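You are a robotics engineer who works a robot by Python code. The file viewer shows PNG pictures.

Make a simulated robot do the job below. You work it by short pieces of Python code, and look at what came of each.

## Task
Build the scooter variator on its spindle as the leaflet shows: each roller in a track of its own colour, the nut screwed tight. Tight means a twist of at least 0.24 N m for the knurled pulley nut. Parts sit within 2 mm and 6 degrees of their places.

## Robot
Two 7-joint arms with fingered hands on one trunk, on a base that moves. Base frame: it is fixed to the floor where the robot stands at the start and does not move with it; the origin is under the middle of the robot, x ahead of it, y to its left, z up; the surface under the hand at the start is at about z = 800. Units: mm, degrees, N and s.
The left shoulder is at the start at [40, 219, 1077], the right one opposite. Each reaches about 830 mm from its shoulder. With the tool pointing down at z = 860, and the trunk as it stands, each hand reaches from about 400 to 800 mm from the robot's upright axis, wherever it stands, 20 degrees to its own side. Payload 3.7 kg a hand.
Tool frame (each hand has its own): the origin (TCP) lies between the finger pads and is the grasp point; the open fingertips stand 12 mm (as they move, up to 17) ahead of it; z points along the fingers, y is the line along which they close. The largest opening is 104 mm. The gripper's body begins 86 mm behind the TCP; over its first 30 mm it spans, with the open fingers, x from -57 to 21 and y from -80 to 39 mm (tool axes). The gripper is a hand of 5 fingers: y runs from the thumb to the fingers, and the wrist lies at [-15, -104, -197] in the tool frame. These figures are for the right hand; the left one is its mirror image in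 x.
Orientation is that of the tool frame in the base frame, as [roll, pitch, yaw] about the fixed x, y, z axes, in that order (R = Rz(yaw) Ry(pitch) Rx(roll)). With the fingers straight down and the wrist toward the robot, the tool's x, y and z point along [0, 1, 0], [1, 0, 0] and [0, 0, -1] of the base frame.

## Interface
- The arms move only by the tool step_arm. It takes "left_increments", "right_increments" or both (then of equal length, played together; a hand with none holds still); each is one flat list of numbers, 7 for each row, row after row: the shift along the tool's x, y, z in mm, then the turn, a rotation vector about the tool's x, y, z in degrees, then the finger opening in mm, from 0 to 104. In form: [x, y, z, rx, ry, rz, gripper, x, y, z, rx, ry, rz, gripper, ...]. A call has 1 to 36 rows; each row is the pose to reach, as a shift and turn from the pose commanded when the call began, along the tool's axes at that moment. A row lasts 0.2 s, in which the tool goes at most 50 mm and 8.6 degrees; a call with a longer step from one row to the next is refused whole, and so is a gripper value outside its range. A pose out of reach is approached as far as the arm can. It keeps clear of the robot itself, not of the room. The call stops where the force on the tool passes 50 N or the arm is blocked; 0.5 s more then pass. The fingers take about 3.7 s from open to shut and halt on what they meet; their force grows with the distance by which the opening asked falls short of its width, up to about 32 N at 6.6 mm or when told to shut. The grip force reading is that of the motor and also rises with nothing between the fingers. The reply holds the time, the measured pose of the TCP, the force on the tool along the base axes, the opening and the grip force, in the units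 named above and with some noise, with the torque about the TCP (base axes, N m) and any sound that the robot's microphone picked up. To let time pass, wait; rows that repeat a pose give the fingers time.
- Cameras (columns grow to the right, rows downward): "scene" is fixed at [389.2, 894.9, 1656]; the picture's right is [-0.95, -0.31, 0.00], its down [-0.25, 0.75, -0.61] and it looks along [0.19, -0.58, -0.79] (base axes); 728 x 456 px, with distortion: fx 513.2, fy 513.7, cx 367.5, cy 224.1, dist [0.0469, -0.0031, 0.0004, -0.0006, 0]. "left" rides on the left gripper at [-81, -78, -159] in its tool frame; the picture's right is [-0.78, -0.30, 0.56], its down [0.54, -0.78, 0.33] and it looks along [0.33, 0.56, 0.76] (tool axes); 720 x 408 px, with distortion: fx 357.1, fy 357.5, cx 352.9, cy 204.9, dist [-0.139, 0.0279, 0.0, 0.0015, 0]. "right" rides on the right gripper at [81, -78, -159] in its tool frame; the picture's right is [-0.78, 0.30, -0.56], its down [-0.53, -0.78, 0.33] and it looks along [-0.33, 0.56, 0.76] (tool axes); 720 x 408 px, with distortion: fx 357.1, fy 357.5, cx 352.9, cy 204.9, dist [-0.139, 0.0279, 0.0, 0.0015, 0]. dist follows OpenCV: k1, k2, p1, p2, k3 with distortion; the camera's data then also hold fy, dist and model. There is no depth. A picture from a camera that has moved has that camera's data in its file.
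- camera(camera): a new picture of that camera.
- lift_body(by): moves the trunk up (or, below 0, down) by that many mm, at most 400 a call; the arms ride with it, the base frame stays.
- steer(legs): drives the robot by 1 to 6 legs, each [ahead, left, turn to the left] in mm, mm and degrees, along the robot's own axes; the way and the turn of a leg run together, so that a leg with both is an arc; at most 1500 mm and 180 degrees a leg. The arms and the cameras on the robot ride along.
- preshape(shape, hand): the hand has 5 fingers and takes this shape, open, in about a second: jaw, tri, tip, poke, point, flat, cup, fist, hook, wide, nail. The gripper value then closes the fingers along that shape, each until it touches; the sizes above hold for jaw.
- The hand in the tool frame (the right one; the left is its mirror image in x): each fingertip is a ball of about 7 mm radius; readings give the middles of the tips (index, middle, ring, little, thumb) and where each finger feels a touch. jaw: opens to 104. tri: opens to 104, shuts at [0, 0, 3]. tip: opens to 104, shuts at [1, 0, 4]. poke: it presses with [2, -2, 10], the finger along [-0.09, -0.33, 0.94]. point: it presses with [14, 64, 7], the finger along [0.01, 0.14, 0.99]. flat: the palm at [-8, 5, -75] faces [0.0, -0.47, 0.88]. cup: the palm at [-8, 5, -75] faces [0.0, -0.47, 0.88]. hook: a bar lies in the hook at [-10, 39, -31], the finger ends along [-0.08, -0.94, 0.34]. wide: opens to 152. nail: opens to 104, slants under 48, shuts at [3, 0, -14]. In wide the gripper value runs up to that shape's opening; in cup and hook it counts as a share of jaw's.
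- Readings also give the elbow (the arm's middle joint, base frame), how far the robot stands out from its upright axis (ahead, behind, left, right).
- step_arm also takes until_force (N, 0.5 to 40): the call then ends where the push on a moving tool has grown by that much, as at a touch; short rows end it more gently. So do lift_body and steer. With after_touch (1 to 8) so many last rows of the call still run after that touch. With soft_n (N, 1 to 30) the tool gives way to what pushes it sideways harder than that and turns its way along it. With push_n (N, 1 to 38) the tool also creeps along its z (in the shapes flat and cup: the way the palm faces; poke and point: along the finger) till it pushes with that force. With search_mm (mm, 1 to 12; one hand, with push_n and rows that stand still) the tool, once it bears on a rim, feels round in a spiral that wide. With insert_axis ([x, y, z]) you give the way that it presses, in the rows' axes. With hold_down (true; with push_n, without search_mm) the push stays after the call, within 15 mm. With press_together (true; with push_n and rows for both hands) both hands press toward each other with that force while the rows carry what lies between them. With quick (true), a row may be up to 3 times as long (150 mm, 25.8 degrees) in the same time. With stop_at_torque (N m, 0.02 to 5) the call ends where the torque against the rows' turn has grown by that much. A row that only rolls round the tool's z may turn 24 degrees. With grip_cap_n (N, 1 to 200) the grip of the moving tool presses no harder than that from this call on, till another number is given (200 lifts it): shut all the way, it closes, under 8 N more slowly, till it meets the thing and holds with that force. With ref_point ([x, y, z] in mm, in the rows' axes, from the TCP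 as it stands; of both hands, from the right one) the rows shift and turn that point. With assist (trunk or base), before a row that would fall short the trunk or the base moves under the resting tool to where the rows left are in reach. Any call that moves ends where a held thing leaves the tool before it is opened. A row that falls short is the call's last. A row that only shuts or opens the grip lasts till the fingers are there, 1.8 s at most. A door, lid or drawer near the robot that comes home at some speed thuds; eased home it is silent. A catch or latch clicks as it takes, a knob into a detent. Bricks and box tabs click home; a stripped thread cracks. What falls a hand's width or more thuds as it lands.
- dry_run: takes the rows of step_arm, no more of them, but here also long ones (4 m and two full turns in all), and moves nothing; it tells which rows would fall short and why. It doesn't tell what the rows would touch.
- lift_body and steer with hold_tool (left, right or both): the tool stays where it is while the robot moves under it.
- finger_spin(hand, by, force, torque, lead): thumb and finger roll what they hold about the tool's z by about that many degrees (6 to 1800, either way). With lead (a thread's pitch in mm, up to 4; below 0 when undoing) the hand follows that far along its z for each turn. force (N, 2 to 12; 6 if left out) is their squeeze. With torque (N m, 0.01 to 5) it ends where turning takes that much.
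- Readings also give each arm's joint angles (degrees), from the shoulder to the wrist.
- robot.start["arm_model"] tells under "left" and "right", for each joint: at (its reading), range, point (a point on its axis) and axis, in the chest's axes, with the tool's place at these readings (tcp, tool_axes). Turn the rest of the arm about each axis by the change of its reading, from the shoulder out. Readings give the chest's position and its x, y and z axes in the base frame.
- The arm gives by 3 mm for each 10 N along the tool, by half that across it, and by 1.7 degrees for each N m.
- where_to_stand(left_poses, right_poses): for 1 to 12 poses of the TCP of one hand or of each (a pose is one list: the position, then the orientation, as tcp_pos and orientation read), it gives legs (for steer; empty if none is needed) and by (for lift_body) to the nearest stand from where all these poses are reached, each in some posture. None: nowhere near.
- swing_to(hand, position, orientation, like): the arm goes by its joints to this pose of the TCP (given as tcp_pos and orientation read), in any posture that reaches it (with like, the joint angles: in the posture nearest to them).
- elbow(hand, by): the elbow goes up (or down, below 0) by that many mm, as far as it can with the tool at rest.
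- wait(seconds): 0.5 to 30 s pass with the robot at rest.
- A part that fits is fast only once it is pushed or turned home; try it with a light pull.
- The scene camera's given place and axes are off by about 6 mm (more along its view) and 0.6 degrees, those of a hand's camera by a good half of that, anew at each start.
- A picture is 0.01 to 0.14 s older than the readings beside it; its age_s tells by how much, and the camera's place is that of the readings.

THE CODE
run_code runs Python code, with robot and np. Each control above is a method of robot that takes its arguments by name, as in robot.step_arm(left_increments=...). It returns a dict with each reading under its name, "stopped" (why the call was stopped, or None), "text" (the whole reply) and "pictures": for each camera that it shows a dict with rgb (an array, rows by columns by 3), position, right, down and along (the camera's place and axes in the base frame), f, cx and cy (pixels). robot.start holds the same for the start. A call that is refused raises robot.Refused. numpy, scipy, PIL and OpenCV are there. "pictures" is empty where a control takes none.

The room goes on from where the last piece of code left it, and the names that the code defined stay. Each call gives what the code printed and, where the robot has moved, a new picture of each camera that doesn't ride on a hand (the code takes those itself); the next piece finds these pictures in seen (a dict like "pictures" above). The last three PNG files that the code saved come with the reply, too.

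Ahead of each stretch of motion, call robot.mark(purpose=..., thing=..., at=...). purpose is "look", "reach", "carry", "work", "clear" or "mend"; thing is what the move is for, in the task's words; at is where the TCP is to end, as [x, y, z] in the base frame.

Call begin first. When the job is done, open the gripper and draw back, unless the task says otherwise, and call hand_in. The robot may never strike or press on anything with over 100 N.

Request:
begin()

```text
The code runs in /workdir/runs/start0.
clock: 0.0
left_tcp_pos: [392.4, 464.4, 1088.7]
left_orientation: [180.0, 0.2, 90.0]
left_ft_force: [0.4, -0.8, 0.4]
left_ft_torque: [0.01, 0.0, -0.01]
left_width: 103.5
left_grasp_force: 0.0
left_shape: jaw
left_fingertips: [[-5.7, 58.3, 3.2], [10.1, 59.7, 3.7], [28.9, 60.0, 0.0], [43.1, 57.2, -19.0], [0.2, -59.4, 1.7]]
left_joint angles: [11.4, 96.9, 23.8, 102.2, 95.6, -86.8, 14.9]
left_elbow: [46.7, 533.3, 1127.0]
right_tcp_pos: [421.5, 71.1, 1097.7]
right_orientation: [180.0, -0.1, 89.9]
right_ft_force: [0.4, -0.1, 0.3]
right_ft_torque: [0.02, -0.01, 0.01]
right_width: 103.8
right_grasp_force: 0.1
right_shape: jaw
right_fingertips: [[5.4, 57.4, 2.6], [-11.3, 59.1, 3.8], [-27.5, 59.3, -0.2], [-42.9, 57.2, -18.7], [0.3, -59.4, 2.4]]
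right_joint angles: [120.7, 6.5, -81.2, 94.2, -95.7, 98.4, -93.1]
right_elbow: [311.1, -233.6, 1245.2]
trunk travel left (down, up): [-314.0, 157.0]
robot x, y, heading: [-0.2, 1.7, 0.1]
stands out: [497.0, 392.0, 598.0, 287.0]
chest position: [1.2, 2.4, 1076.2]
chest axes: [[1.0, 0.0, -0.0009], [0.0, 1.0, -0.0024], [0.0009, 0.0024, 1.0]]
at 0 s; pictures: scene
```

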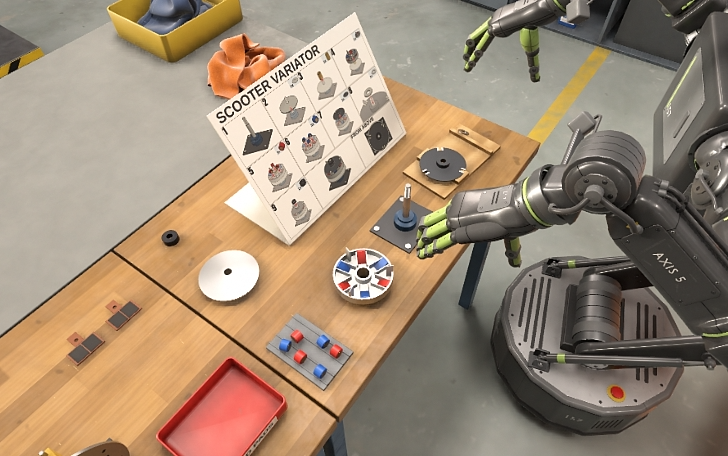

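```python
from PIL import Image
import cv2
print(robot.start.keys())
P={}
for c in ['scene','left','right']:
    r=robot.camera(camera=c)
    p=r['pictures'][c]
    P[c]=p
    print(c,{k:v for k,v in p.items() if k!='rgb'})
    im=Image.fromarray(p['rgb']); im.resize((im.width*2,im.height*2),Image.LANCZOS).save(f'{c}0.png')
print(robot.start['arm_model'])
```

```text
dict_keys(['stopped', 'text', 'clock', 'left_tcp_pos', 'left_orientation', 'left_ft_force', 'left_ft_torque', 'left_width', 'left_grasp_force', 'left_shape', 'left_fingertips', 'left_joint angles', 'left_elbow', 'right_tcp_pos', 'right_orientation', 'right_ft_force', 'right_ft_torque', 'right_width', 'right_grasp_force', 'right_shape', 'right_fingertips', 'right_joint angles', 'right_elbow', 'trunk travel left (down, up)', 'robot x, y, heading', 'stands out', 'chest position', 'chest axes', 'pictures', 'arm_model'])
scene {'position': array([ 389.2,  894.9, 1656. ]), 'right': array([-0.9497, -0.313 ,  0.    ]), 'down': array([-0.2482,  0.753 , -0.6094]), 'along': array([ 0.1908, -0.5788, -0.7929]), 'f': 513.2, 'cx': 367.5, 'cy': 224.1, 'fy': 513.7, 'dist': array([ 0.0469, -0.0031,  0.0004, -0.0006,  0.    ]), 'model': 'radial', 'age_s': 0.109}
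left {'position': array([ 314.8,  383.2, 1247.1]), 'right': array([-0.2962, -0.7756, -0.5575]), 'down': array([-0.7771,  0.535 , -0.3315]), 'along': array([ 0.5553,  0.335 , -0.7612]), 'f': 357.1, 'cx': 352.9, 'cy': 204.9, 'fy': 357.5, 'dist': array([-0.139 ,  0.0279,  0.    ,  0.0015,  0.    ]), 'model': 'radial', 'age_s': 0.02}
right {'position': array([ 342.1,  152.7, 1255.3]), 'right': array([ 0.2951, -0.7762,  0.5572]), 'down': array([-0.777 , -0.5343, -0.3328]), 'along': array([ 0.5561, -0.3347, -0.7608]), 'f': 357.1, 'cx': 352.9, 'cy': 204.9, 'fy': 357.5, 'dist': array([-0.139 ,  0.0279,  0.    ,  0.0015,  0.    ]), 'model': 'radial', 'age_s': 0.019}
{'left': {'at': [11.44, 96.92, 23.82, 102.2, 95.64, -86.85, 14.89], 'range': [[-66.0, 170.0], [-23.0, 147.0], [-147.0, 147.0], [2.0, 144.0], [-164.0, 164.0], [-115.0, 115.0], [-172.0, 172.0]], 'point': [[39.1, 148.1, 1.0], [39.1, 216.6, 1.1], [36.8, 311.0, 12.6], [47.8, 530.4, 50.8], [126.0, 525.3, 105.9], [286.0, 473.8, 212.7], [319.1, 474.0, 168.8]], 'axis': [[0.0, -1.0, -0.0024], [0.98, -0.0005, 0.1992], [0.024, -0.9924, -0.1205], [0.5767, 0.1122, -0.8092], [-0.8033, 0.2587, -0.5365], [-0.2051, -0.9658, -0.1585], [-0.6026, -0.003, 0.7981]], 'slides': [False, False, False, False, False, False, False], 'tcp': [390.6, 459.6, 15.5], 'tool_axes': [[0.0001, 1.0, 0.0039], [1.0, -0.0001, 0.0009], [0.0009, 0.0039, -1.0]]}, 'right': {'at': [120.69, 6.47, -81.17, 94.22, -95.72, 98.44, -93.11], 'range': [[-66.0, 170.0], [-23.0, 147.0], [-147.0, 147.0], [2.0, 144.0], [-164.0, 164.0], [-115.0, 115.0], [-172.0, 172.0]], 'point': [[39.1, -153.2, 0.3], [39.1, -221.7, 0.1], [120.3, -232.5, 48.4], [310.3, -238.2, 164.9], [323.1, -146.6, 189.7], [314.0, 50.0, 220.2], [347.1, 50.1, 176.3]], 'axis': [[0.0, -1.0, -0.0024], [0.5112, 0.002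, -0.8595], [0.854, -0.114, 0.5076], [-0.52, -0.1545, 0.8401], [-0.0456, 0.9871, 0.1533], [-0.7969, 0.0566, -0.6015], [0.6026, 0.003, -0.7981]], 'slides': [False, False, False, False, False, False, False], 'tcp': [418.6, 65.7, 23.2], 'tool_axes': [[0.0, 1.0, 0.0038], [1.0, 0.0, 0.001], [0.001, 0.0038, -1.0]]}}
at 0 s; pictures: scene0.png, left0.png, right0.png
```

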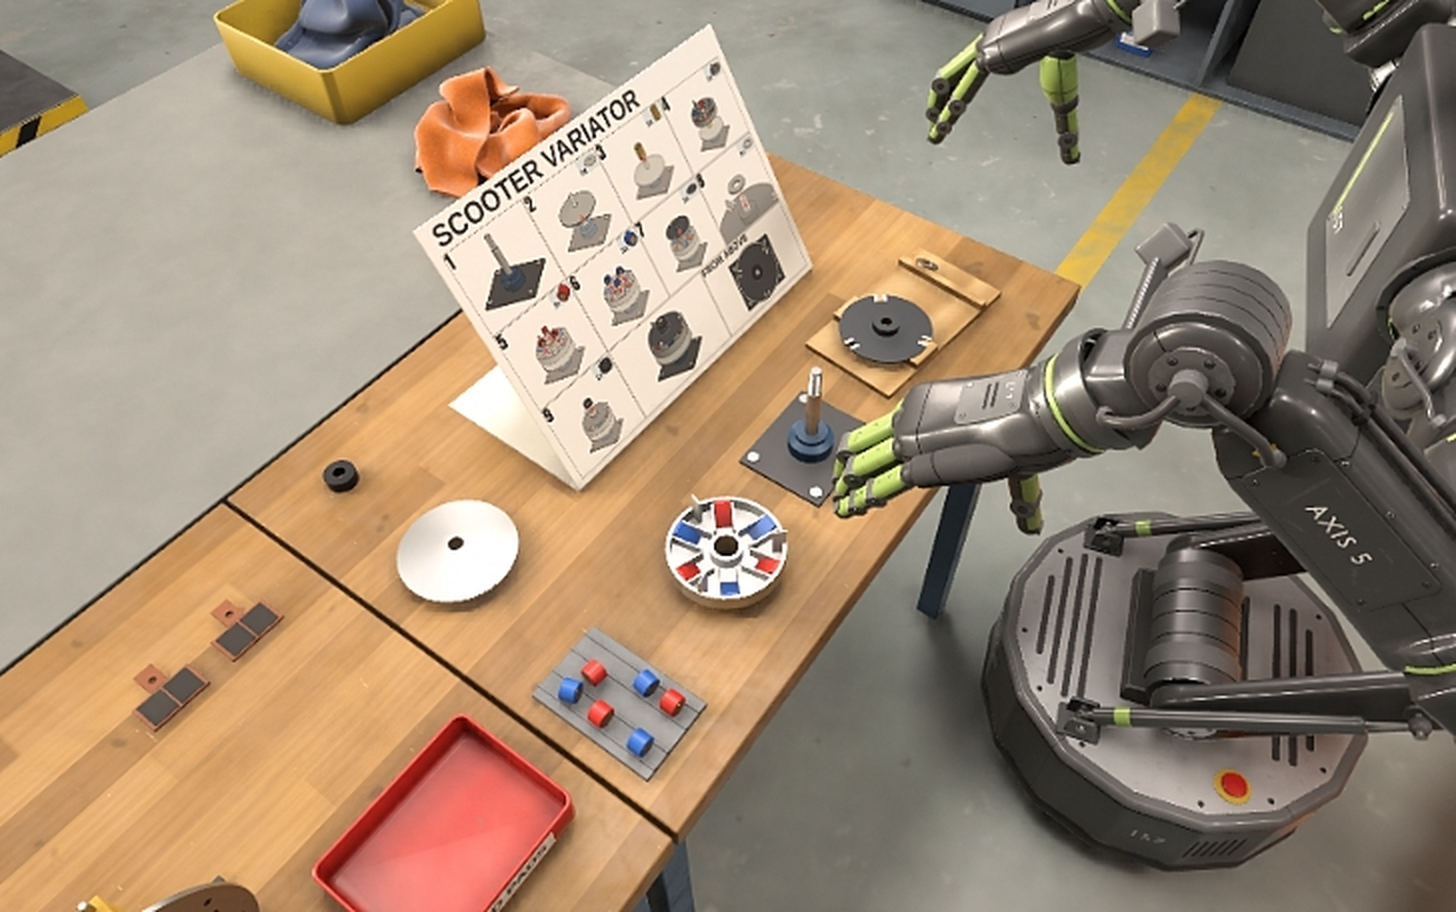

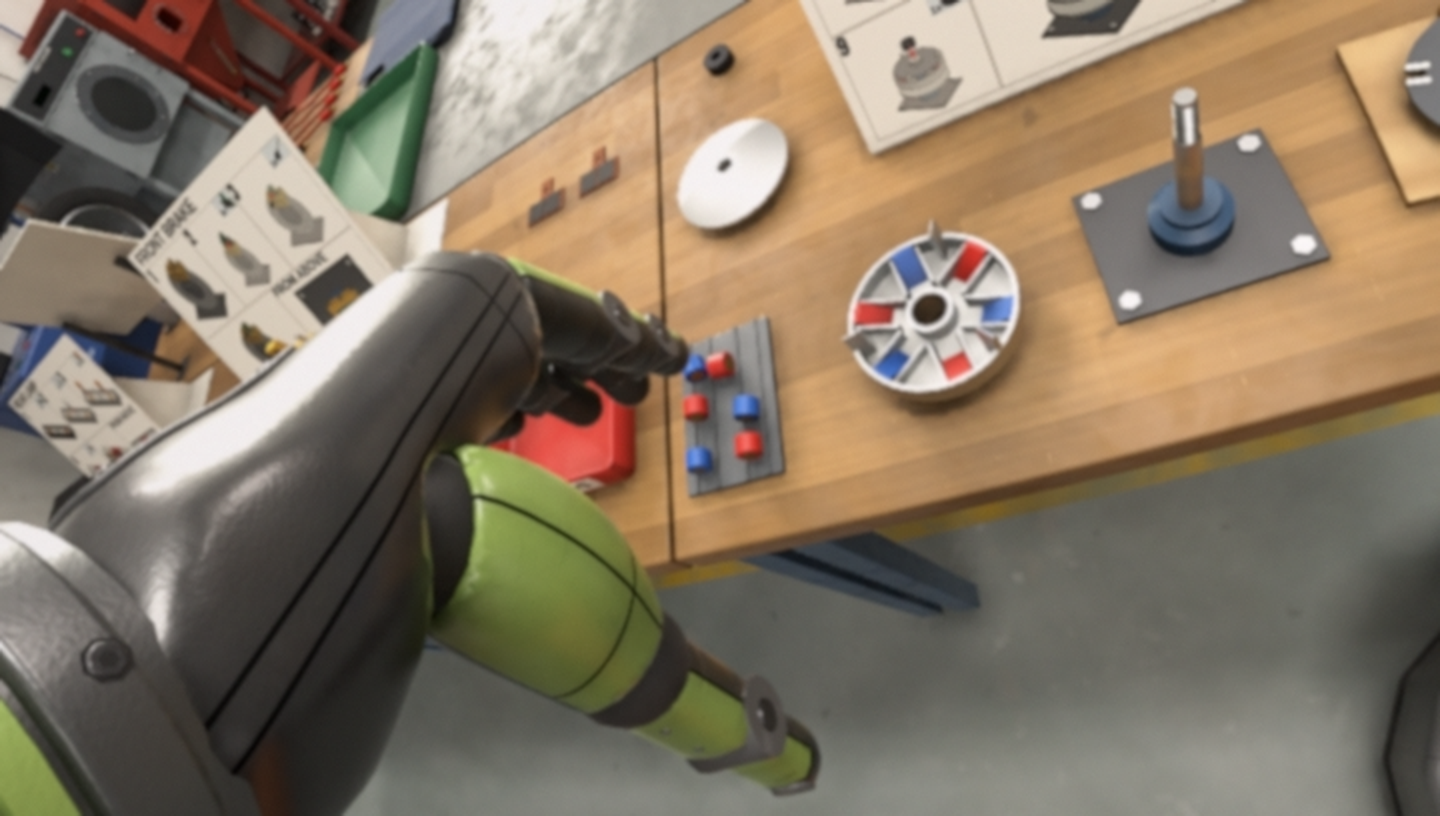

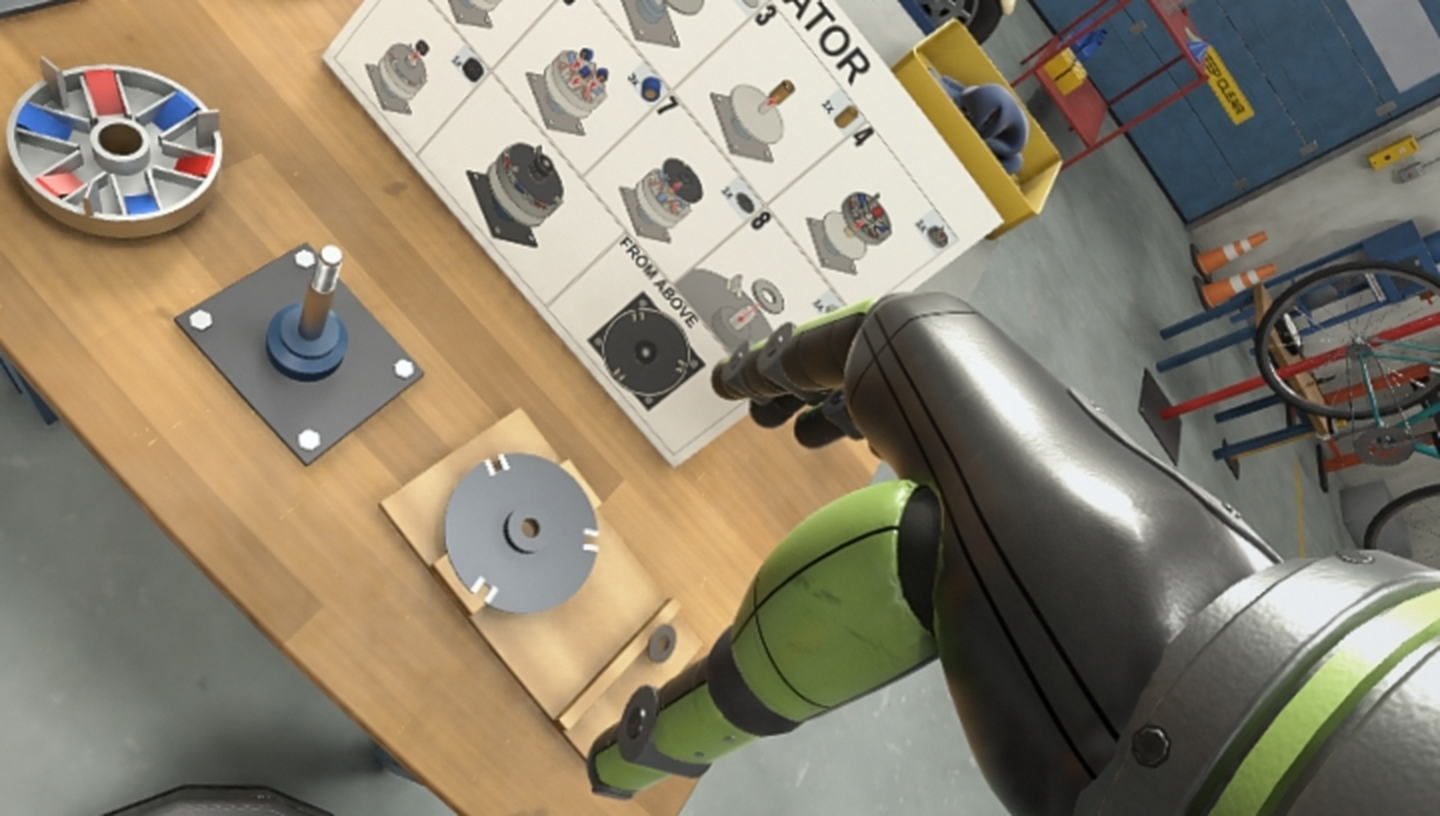

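```python
from scipy.spatial.transform import Rotation as Rot
def avg(c,n=8):
    ps=[robot.camera(camera=c)['pictures'][c] for i in range(n)]
    p=dict(ps[-1]); p['rgb']=np.mean([q['rgb'].astype(float) for q in ps],0).clip(0,255).astype(np.uint8)
    for k in ['position','right','down','along']: p[k]=np.mean([q[k] for q in ps],0)
    return p
def K(p): return np.array([[p['f'],0,p['cx']],[0,p['fy'],p['cy']],[0,0,1.]])
def Rc(p):
    R=np.array([p['right'],p['down'],p['along']],float); u,s,vt=np.linalg.svd(R); return u@vt
def proj(p,X):
    X=np.atleast_2d(np.array(X,float)); Y=(X-p['position'])@Rc(p).T
    x=Y[:,0]/Y[:,2]; y=Y[:,1]/Y[:,2]; k1,k2,p1,p2,k3=p['dist']; r2=x*x+y*y
    f=1+k1*r2+k2*r2*r2+k3*r2**3
    xd=x*f+2*p1*x*y+p2*(r2+2*x*x); yd=y*f+p1*(r2+2*y*y)+2*p2*x*y
    return np.c_[xd*p['f']+p['cx'],yd*p['fy']+p['cy']]
def ray(p,uv):
    uv=np.array(uv,float).reshape(-1,1,2)
    n=cv2.undistortPointsIter(uv,K(p),np.array(p['dist'],float),None,None,(3,100,1e-9)).reshape(-1,2)
    d=np.c_[n,np.ones(len(n))]@Rc(p); return d/np.linalg.norm(d,axis=1)[:,None]
def onz(p,uv,z):
    d=ray(p,uv); t=(z-p['position'][2])/d[:,2]; return (p['position']+d*t[:,None]).squeeze()
def tri(obs):
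    A=np.zeros((3,3));b=np.zeros(3)
    for p,uv in obs:
        d=ray(p,uv)[0]; M=np.eye(3)-np.outer(d,d); A+=M; b+=M@p['position']
    X=np.linalg.solve(A,b)
    return X,[np.round(proj(p,X)[0]-uv,1) for p,uv in obs]
def crop(p,box,s,name,grid=0):
    im=Image.fromarray(p['rgb'] if isinstance(p,dict) else p).crop(box); im=im.resize((im.width*s,im.height*s),Image.BICUBIC)
    if grid:
        from PIL import ImageDraw
        d=ImageDraw.Draw(im)
        for u in range((box[0]//grid+1)*grid,box[2],grid):
            x=(u-box[0]+.5)*s; d.line([(x,0),(x,8)],fill=(255,255,0)); d.text((x+2,8),str(u),fill=(255,255,0))
        for v in range((box[1]//grid+1)*grid,box[3],grid):
            y=(v-box[1]+.5)*s; d.line([(0,y),(8,y)],fill=(255,255,0)); d.text((10,y-4),str(v),fill=(255,255,0))
    if name: im.save(name)
    return im
for c in P: P[c]=avg(c,8)
P0=dict(P)
crop(P['scene'],(200,0,420,250),5,'a.png')
crop(P['right'],(150,0,520,240),4,'b.png')
crop(P['left'],(320,0,720,260),4,'c.png')
print(robot.wait.__doc__)
```

```text
None
at 0 s; pictures: a.png, b.png, c.png
```

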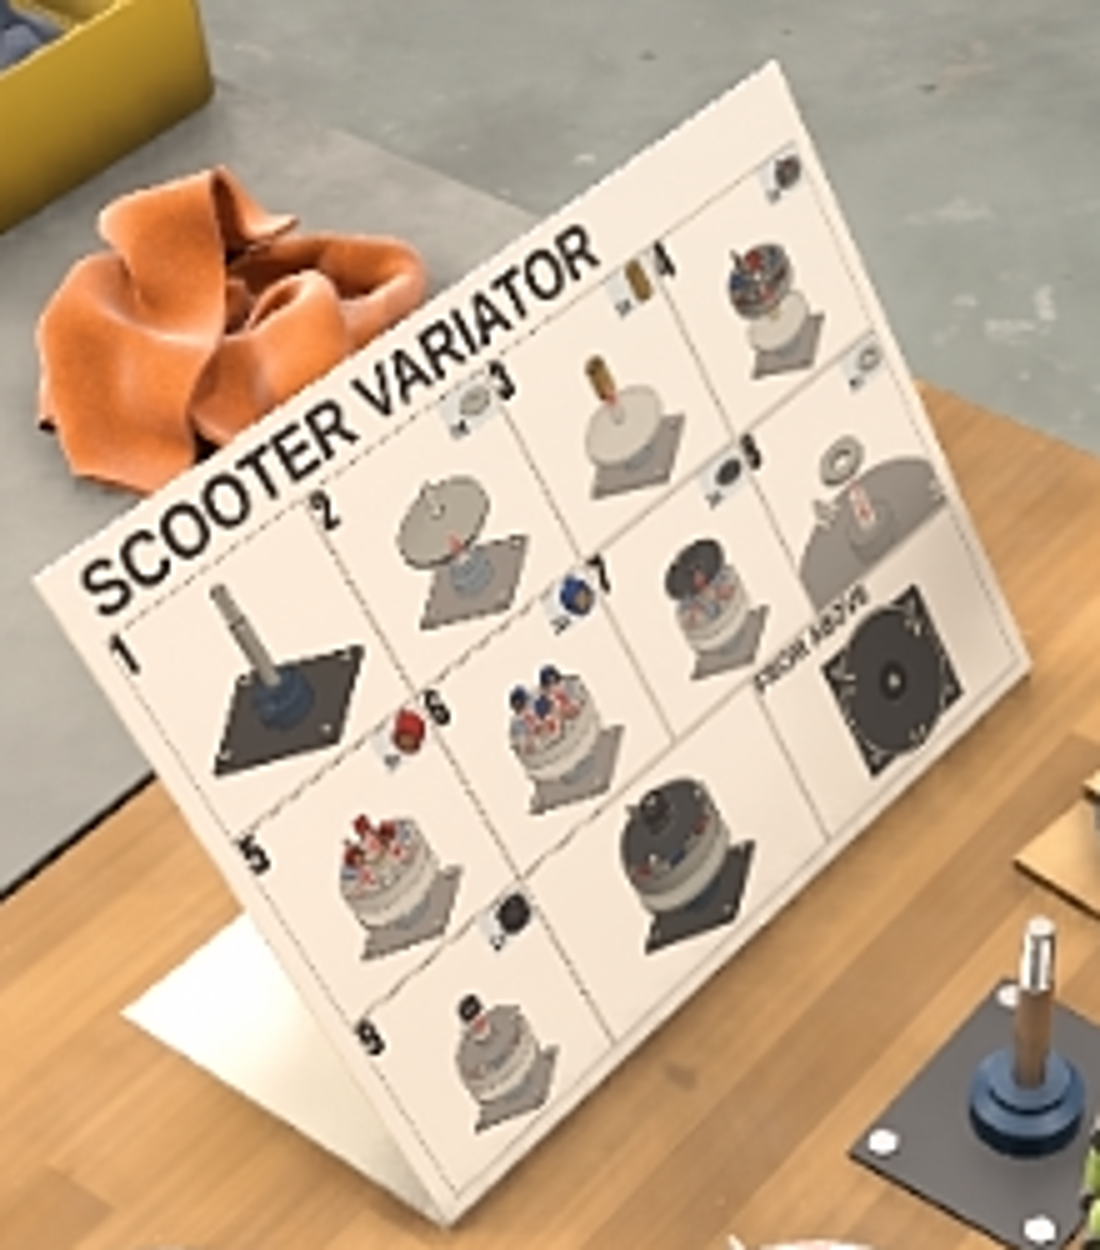

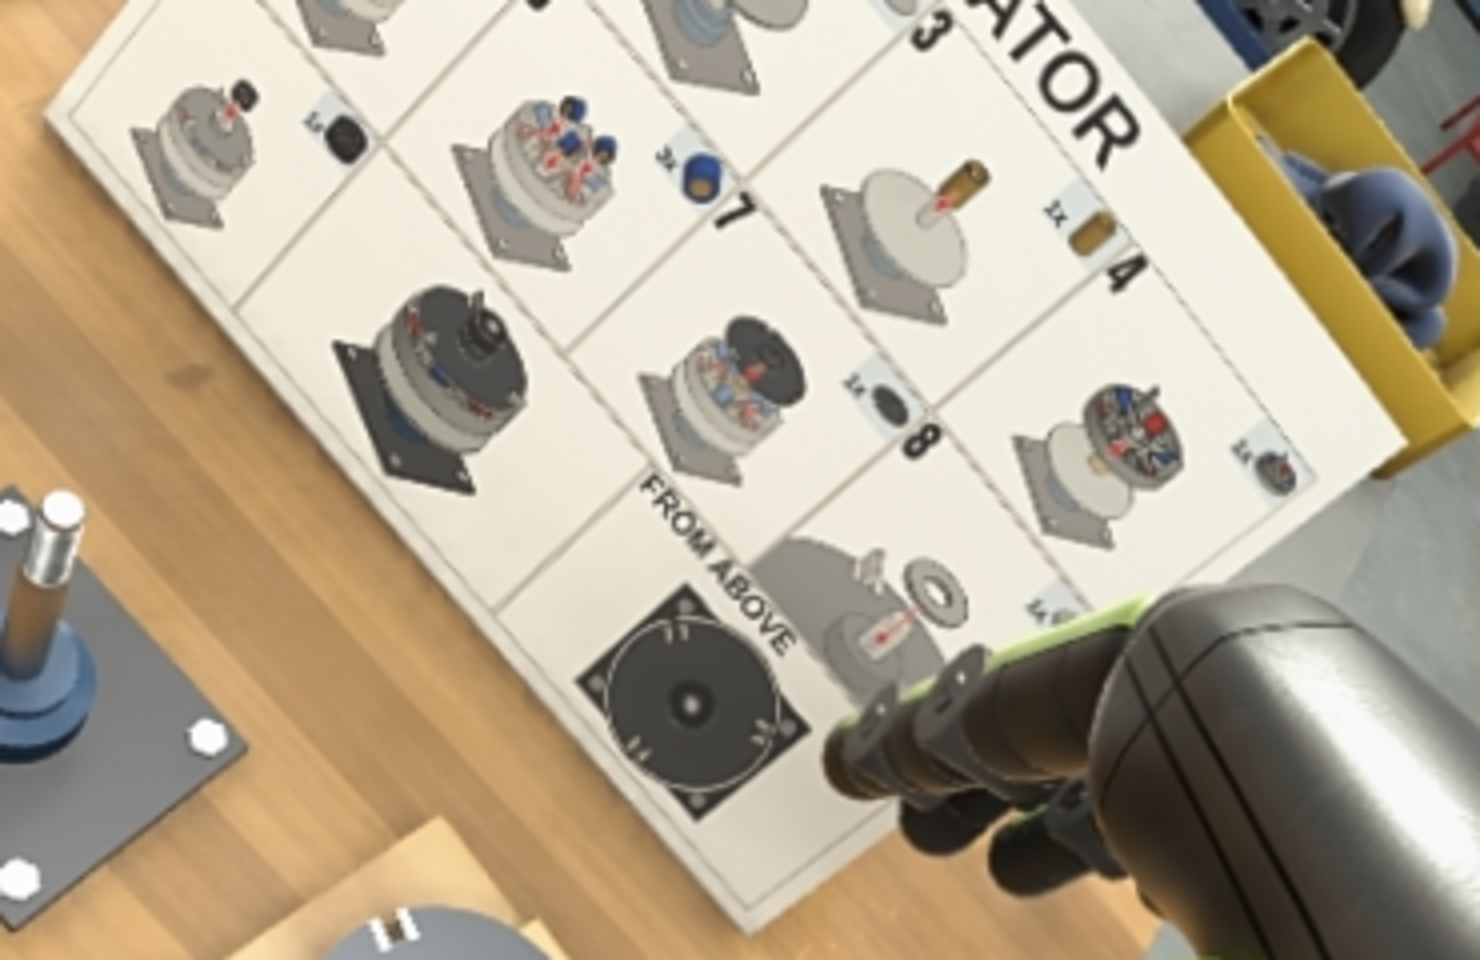

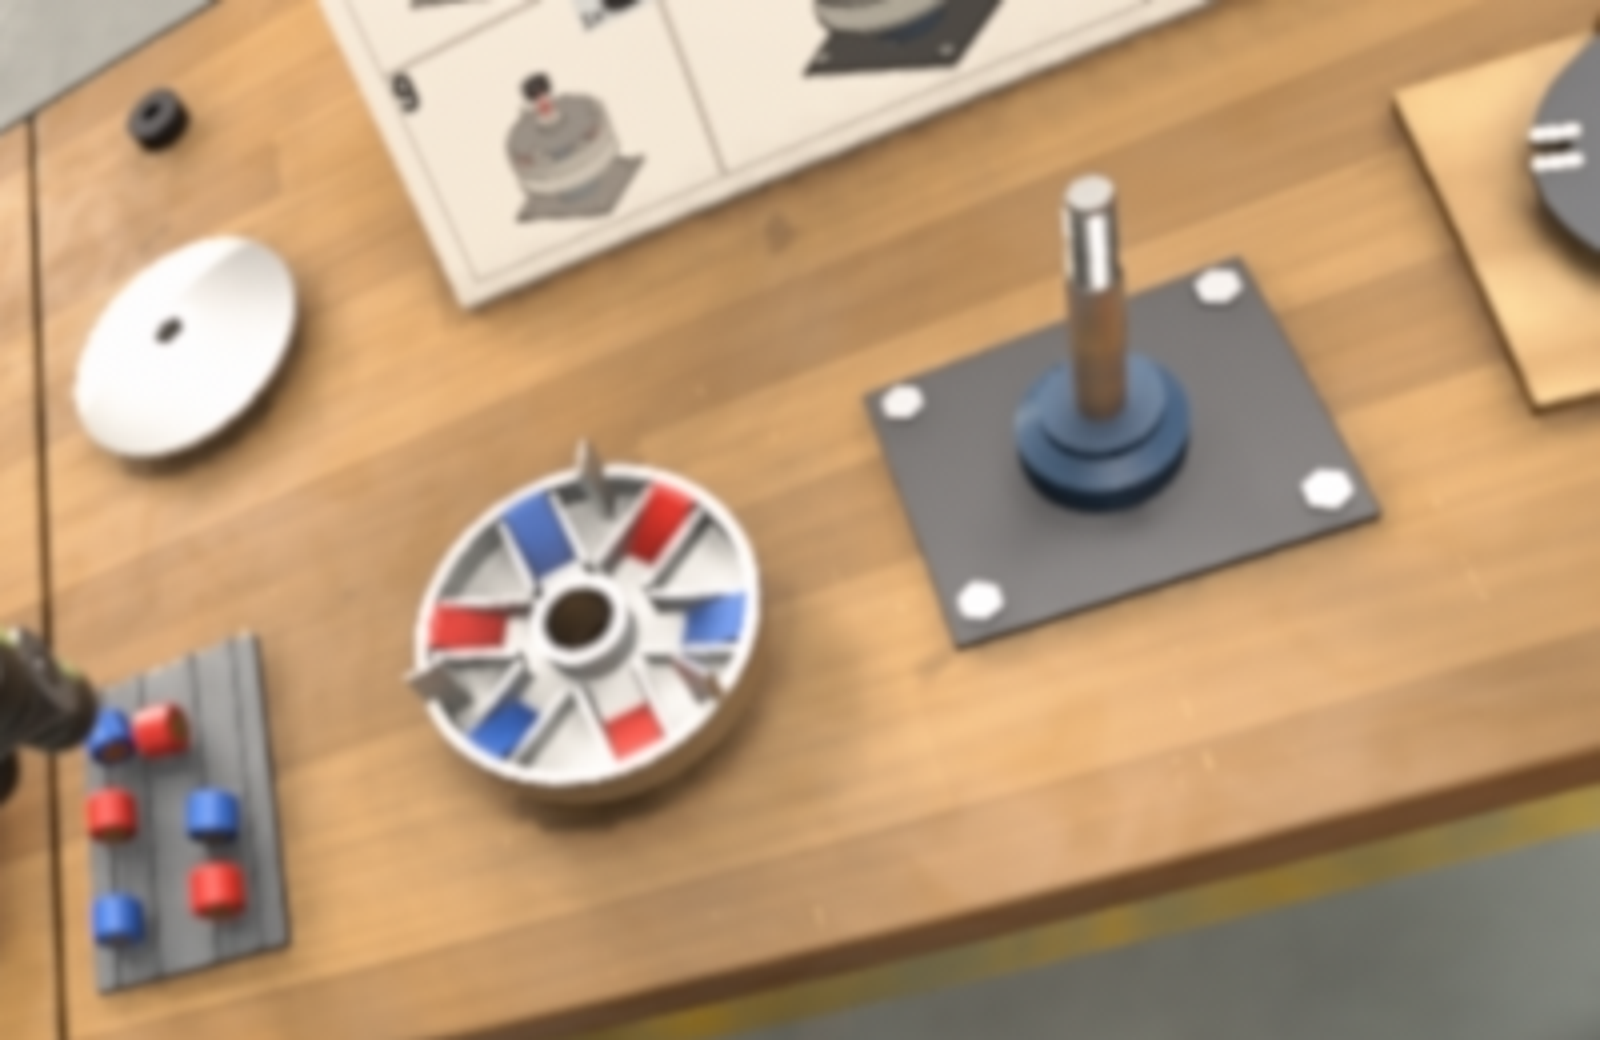

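```python
crop(P['scene'],(320,110,520,320),6,'a.png',10)
crop(P['right'],(0,10,240,240),6,'b.png',10)
crop(P['right'],(180,190,380,408),6,'c.png',10)
```

```text
at 0 s; pictures: a.png, b.png, c.png
```

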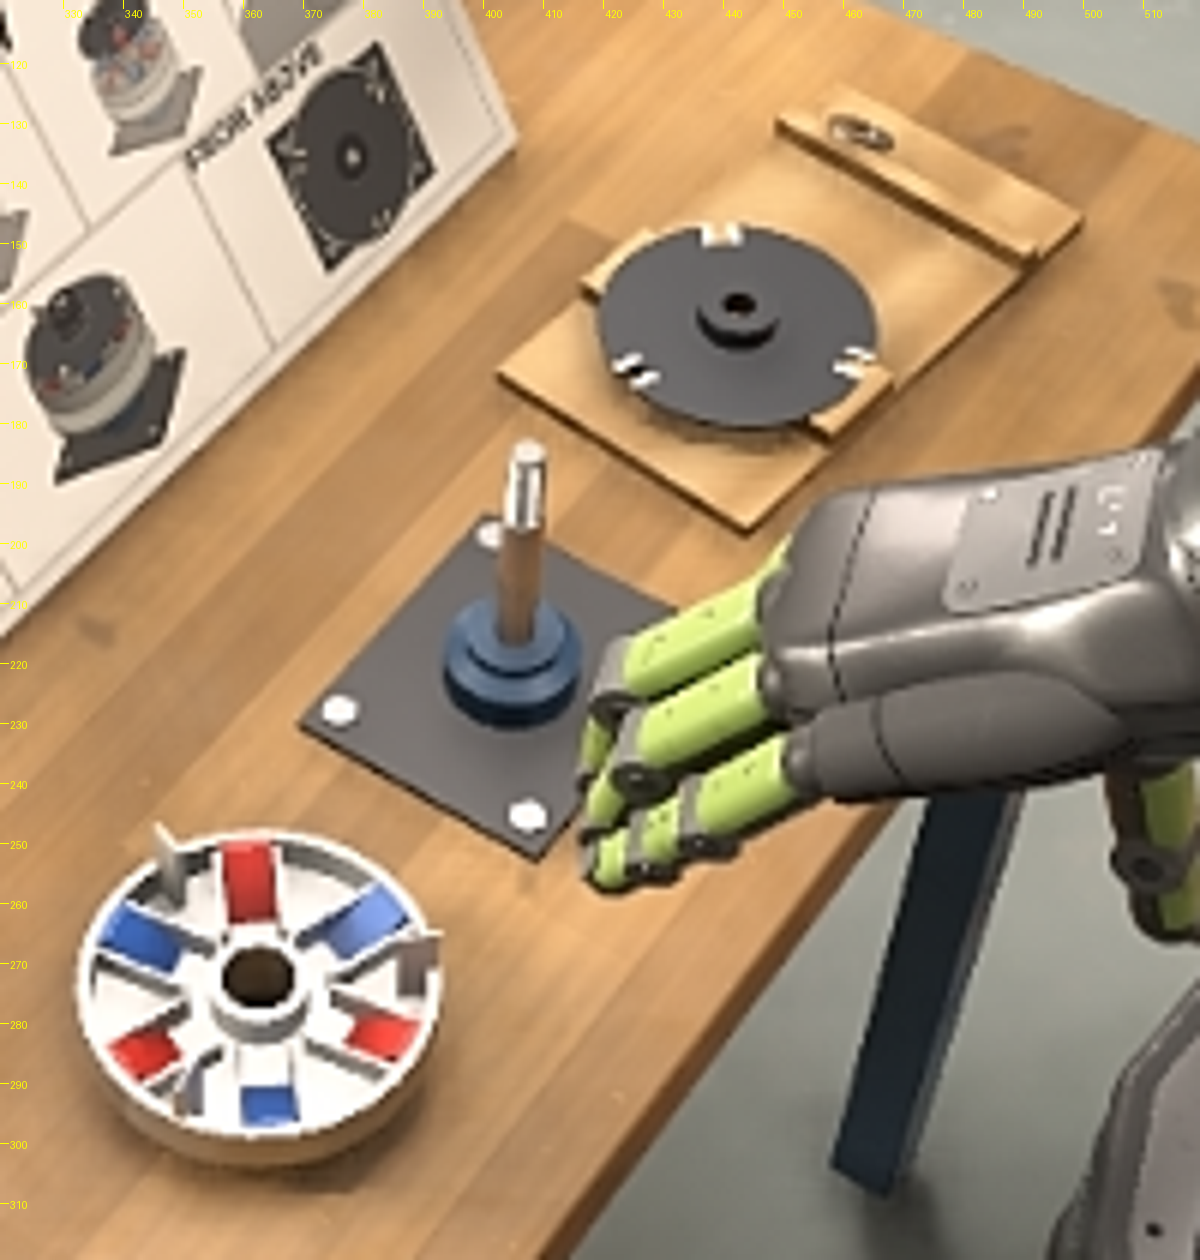

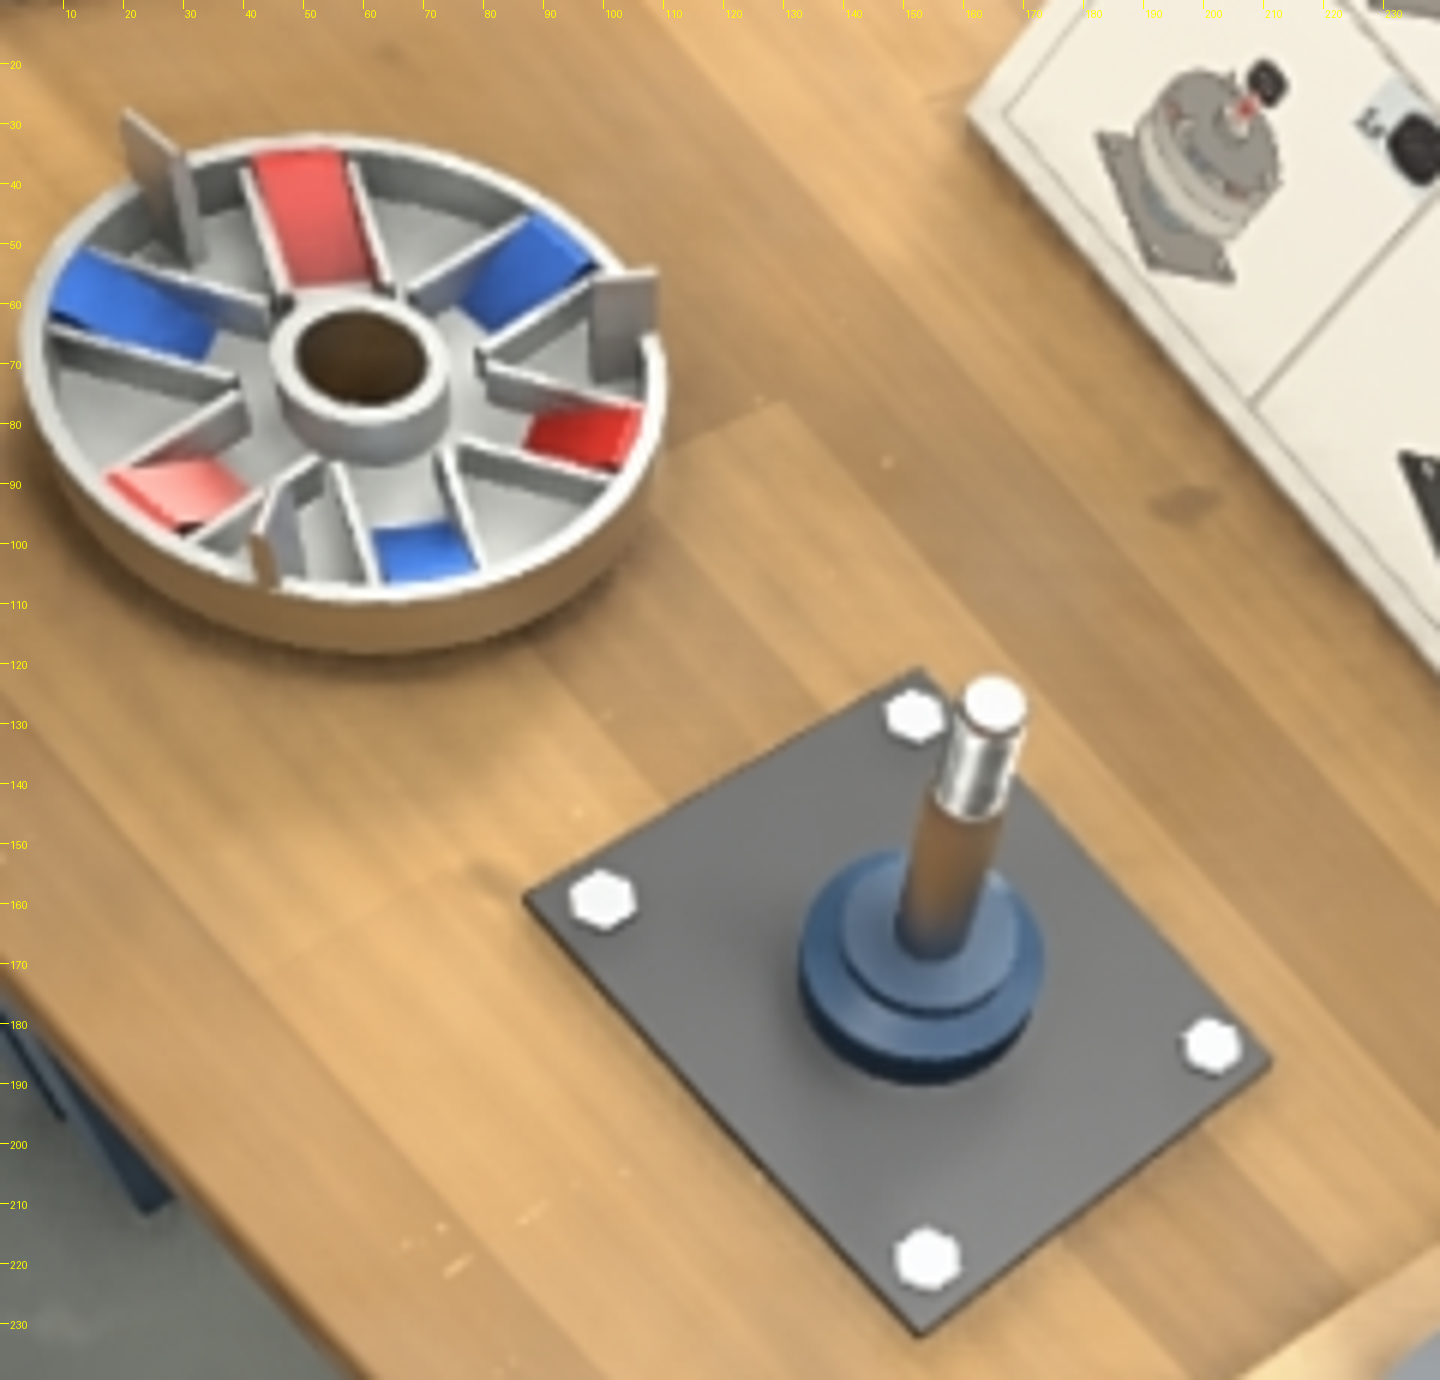

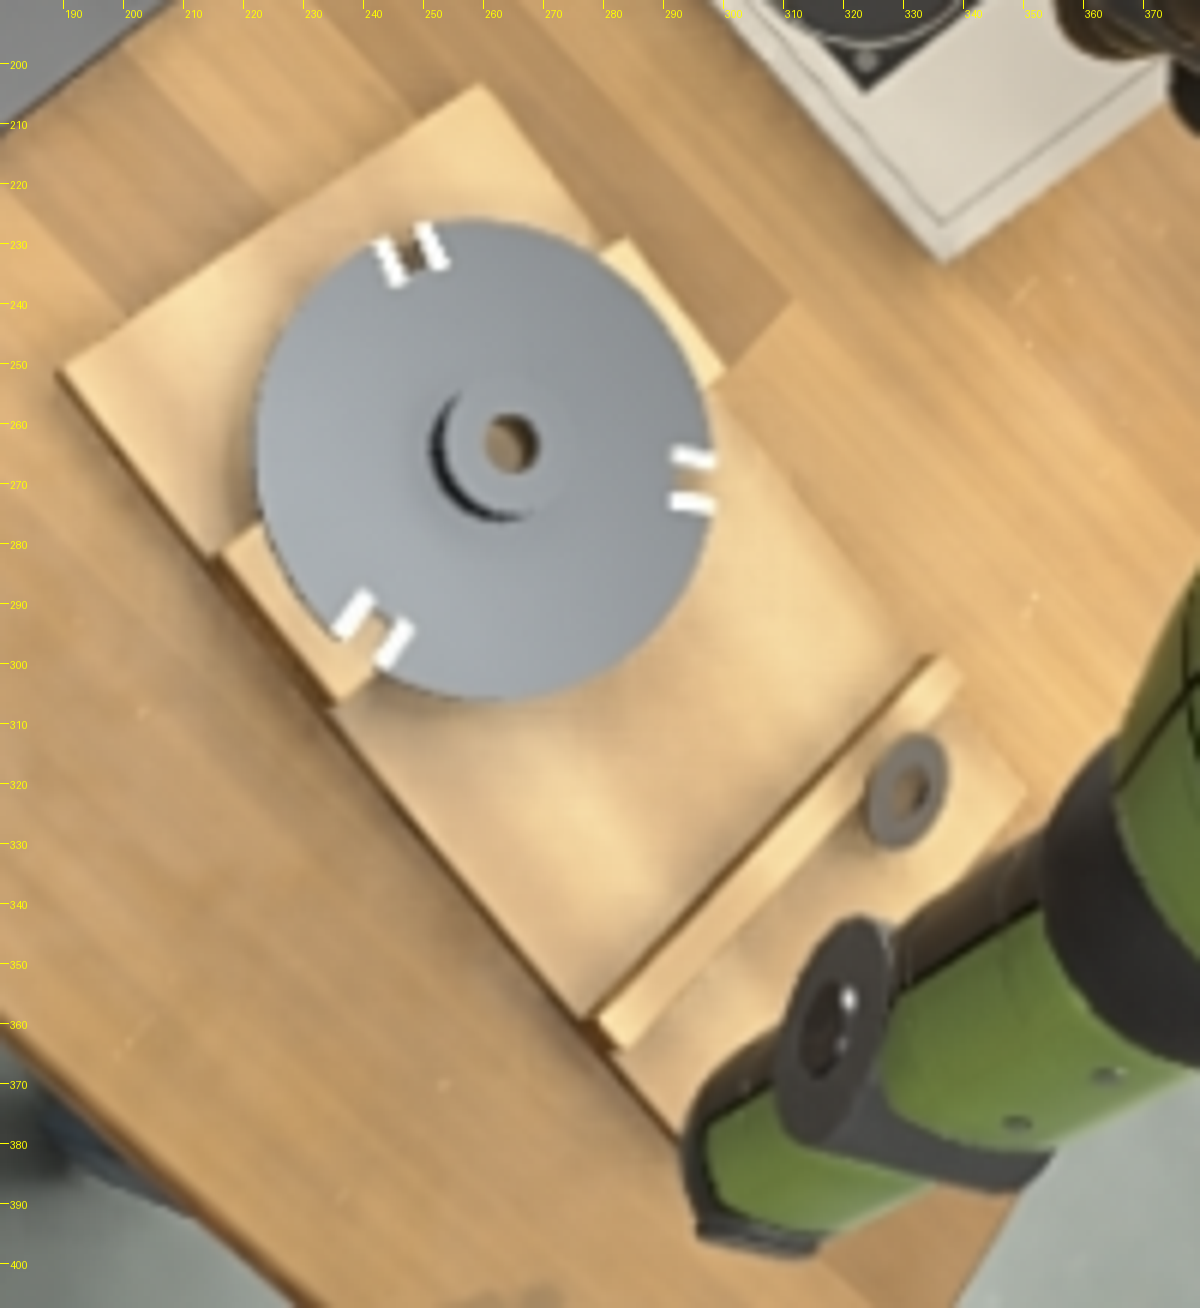

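```python
S,L,Rr=P['scene'],P['left'],P['right']
def px(box,s,x,y): return np.array([box[0]+x/s-.5,box[1]+y/s-.5])
bs=(320,110);br=(0,10);bl=(320,0)
pts={'tip':[(S,px(bs,6,528,452)),(L,px(bl,4,1090,192)),(Rr,px(br,6,994,703))],
'b1':[(S,px(bs,6,339,710)),(L,px(bl,4,902,402)),(Rr,px(br,6,914,715))],
'b2':[(S,px(bs,6,527,816)),(L,px(bl,4,980,600)),(Rr,px(br,6,603,899))],
'b3':[(L,px(bl,4,1326,488)),(Rr,px(br,6,928,1259))],
'b4':[(L,px(bl,4,1218,286)),(Rr,px(br,6,1212,1045))],
'hub':[(S,px(bs,6,258,977)),(L,px(bl,4,579,618)),(Rr,px(br,6,361,356))],
'ramp':[(S,px(bs,6,739,304)),(Rr,px((180,190),6,512,443))],
'washer':[(S,px(bs,6,861,133)),(Rr,px((180,190),6,908,790))],
'leafL':[(S,px((200,0),5,446,1227)),(L,px(bl,4,468,306)),(Rr,px(br,6,966,112))],
'leafR':[(S,px(bs,6,517,146)),(Rr,px((180,190),6,944,262))],
'nut':[(S,px((0,0),2,340,470)),(L,px(bl,4,153,110))],
'face':[(S,px((0,0),2,456,543)),(L,px(bl,4,169,330))],
'knot':[(S,px(bs,6,97,630)),(L,px(bl,4,778,234)),(Rr,px(br,6,1185,505))],
}
for k,o in pts.items():
    X,e=tri(o); print(k,X.round(1),e)
    if len(o)==3: print('    LR',tri(o[1:])[0].round(1))
def ortho(p,z,x0,x1,y0,y1,res,grid=0):
    xs=np.arange(x1,x0,-res); ys=np.arange(y1,y0,-res)
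    X,Y=np.meshgrid(xs,ys,indexing='ij'); W=np.c_[X.ravel(),Y.ravel(),np.full(X.size,z)]
    uv=proj(p,W).astype(np.float32)
    C=(W-p['position'])@Rc(p).T
    uv[(C[:,2]<=0)|(np.hypot(C[:,0],C[:,1])>1.7*C[:,2])]=-10
    uv=uv.reshape(X.shape+(2,))
    im=cv2.remap(p['rgb'],uv[...,0],uv[...,1],cv2.INTER_CUBIC)
    if grid:
        ov=im.copy()
        for x in np.arange(np.ceil(x0/grid)*grid,x1,grid):
            r=int(round((x1-x)/res)); cv2.line(ov,(0,r),(im.shape[1],r),(0,255,255),1)
        for y in np.arange(np.ceil(y0/grid)*grid,y1,grid):
            c=int(round((y1-y)/res)); cv2.line(ov,(c,0),(c,im.shape[0]),(0,255,255),1)
        im=cv2.addWeighted(im,.75,ov,.25,0)
        for x in np.arange(np.ceil(x0/grid)*grid,x1,grid):
            r=int(round((x1-x)/res)); cv2.putText(im,'%d'%x,(0,r-2),0,.4,(0,255,255),1)
        for y in np.arange(np.ceil(y0/grid)*grid,y1,grid):
            c=int(round((y1-y)/res)); cv2.putText(im,'%d'%y,(c+2,10),0,.4,(0,255,255),1)
    return im
for c,n in zip(P,'abc'):
    Image.fromarray(ortho(P[c],800,250,1050,-250,850,.8,50)).save(n+'.png')
```

```text
tip [534.1 229.5 918.7] [array([-3.6, -5.9]), array([ 3. , 10.8]), array([-3.8, -0.6])]
    LR [537.7 226.3 924.2]
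b1 [586.5 265.7 804.4] [array([-3.9, -5.5]), array([2.7, 8.6]), array([-2.8, -0.5])]
    LR [590.1 262.3 811. ]
b2 [513.3 288.  801. ] [array([-4.6, -5.2]), array([2.4, 8.9]), array([-2.8,  0.5])]
    LR [517.1 284.8 808.7]
b3 [487.  192.  812.1] [array([2.4, 2.1]), array([ 1.2, -2.7])]
b4 [559.6 169.8 814.1] [array([2.5, 2.3]), array([ 1.3, -2.9])]
hub [574.7 391.5 823.3] [array([-4.7, -5.4]), array([3.1, 8.1]), array([-3.1, -0.8])]
    LR [579.1 388.1 828.2]
ramp [493.9  51.9 820.4] [array([-2.9, -2.7]), array([-5.3,  4.9])]
washer [471.1 -70.4 808.1] [array([-2.9, -2.8]), array([-5.2,  4.9])]
leafL [742.9 359.5 800.8] [array([-3.2, -6.1]), array([2.4, 7.9]), array([-1.7, -1.6])]
    LR [742.3 354.8 810.4]
leafR [602.5 -33.6 798. ] [array([-2.2, -3.4]), array([-5.4,  3.5])]
nut [967.  424.7 825.8] [array([-1.6, -6.2]), array([-0. ,  6.6])]
face [814.1 470.4 832.2] [array([-2.4, -6.4]), array([0.1, 7.5])]
knot [680.1 253.8 799.4] [array([-3.3, -5.7]), array([3. , 7.9]), array([-2.6, -1.4])]
    LR [684.2 250.4 804.5]
at 0 s; pictures: a.png, b.png, c.png
```

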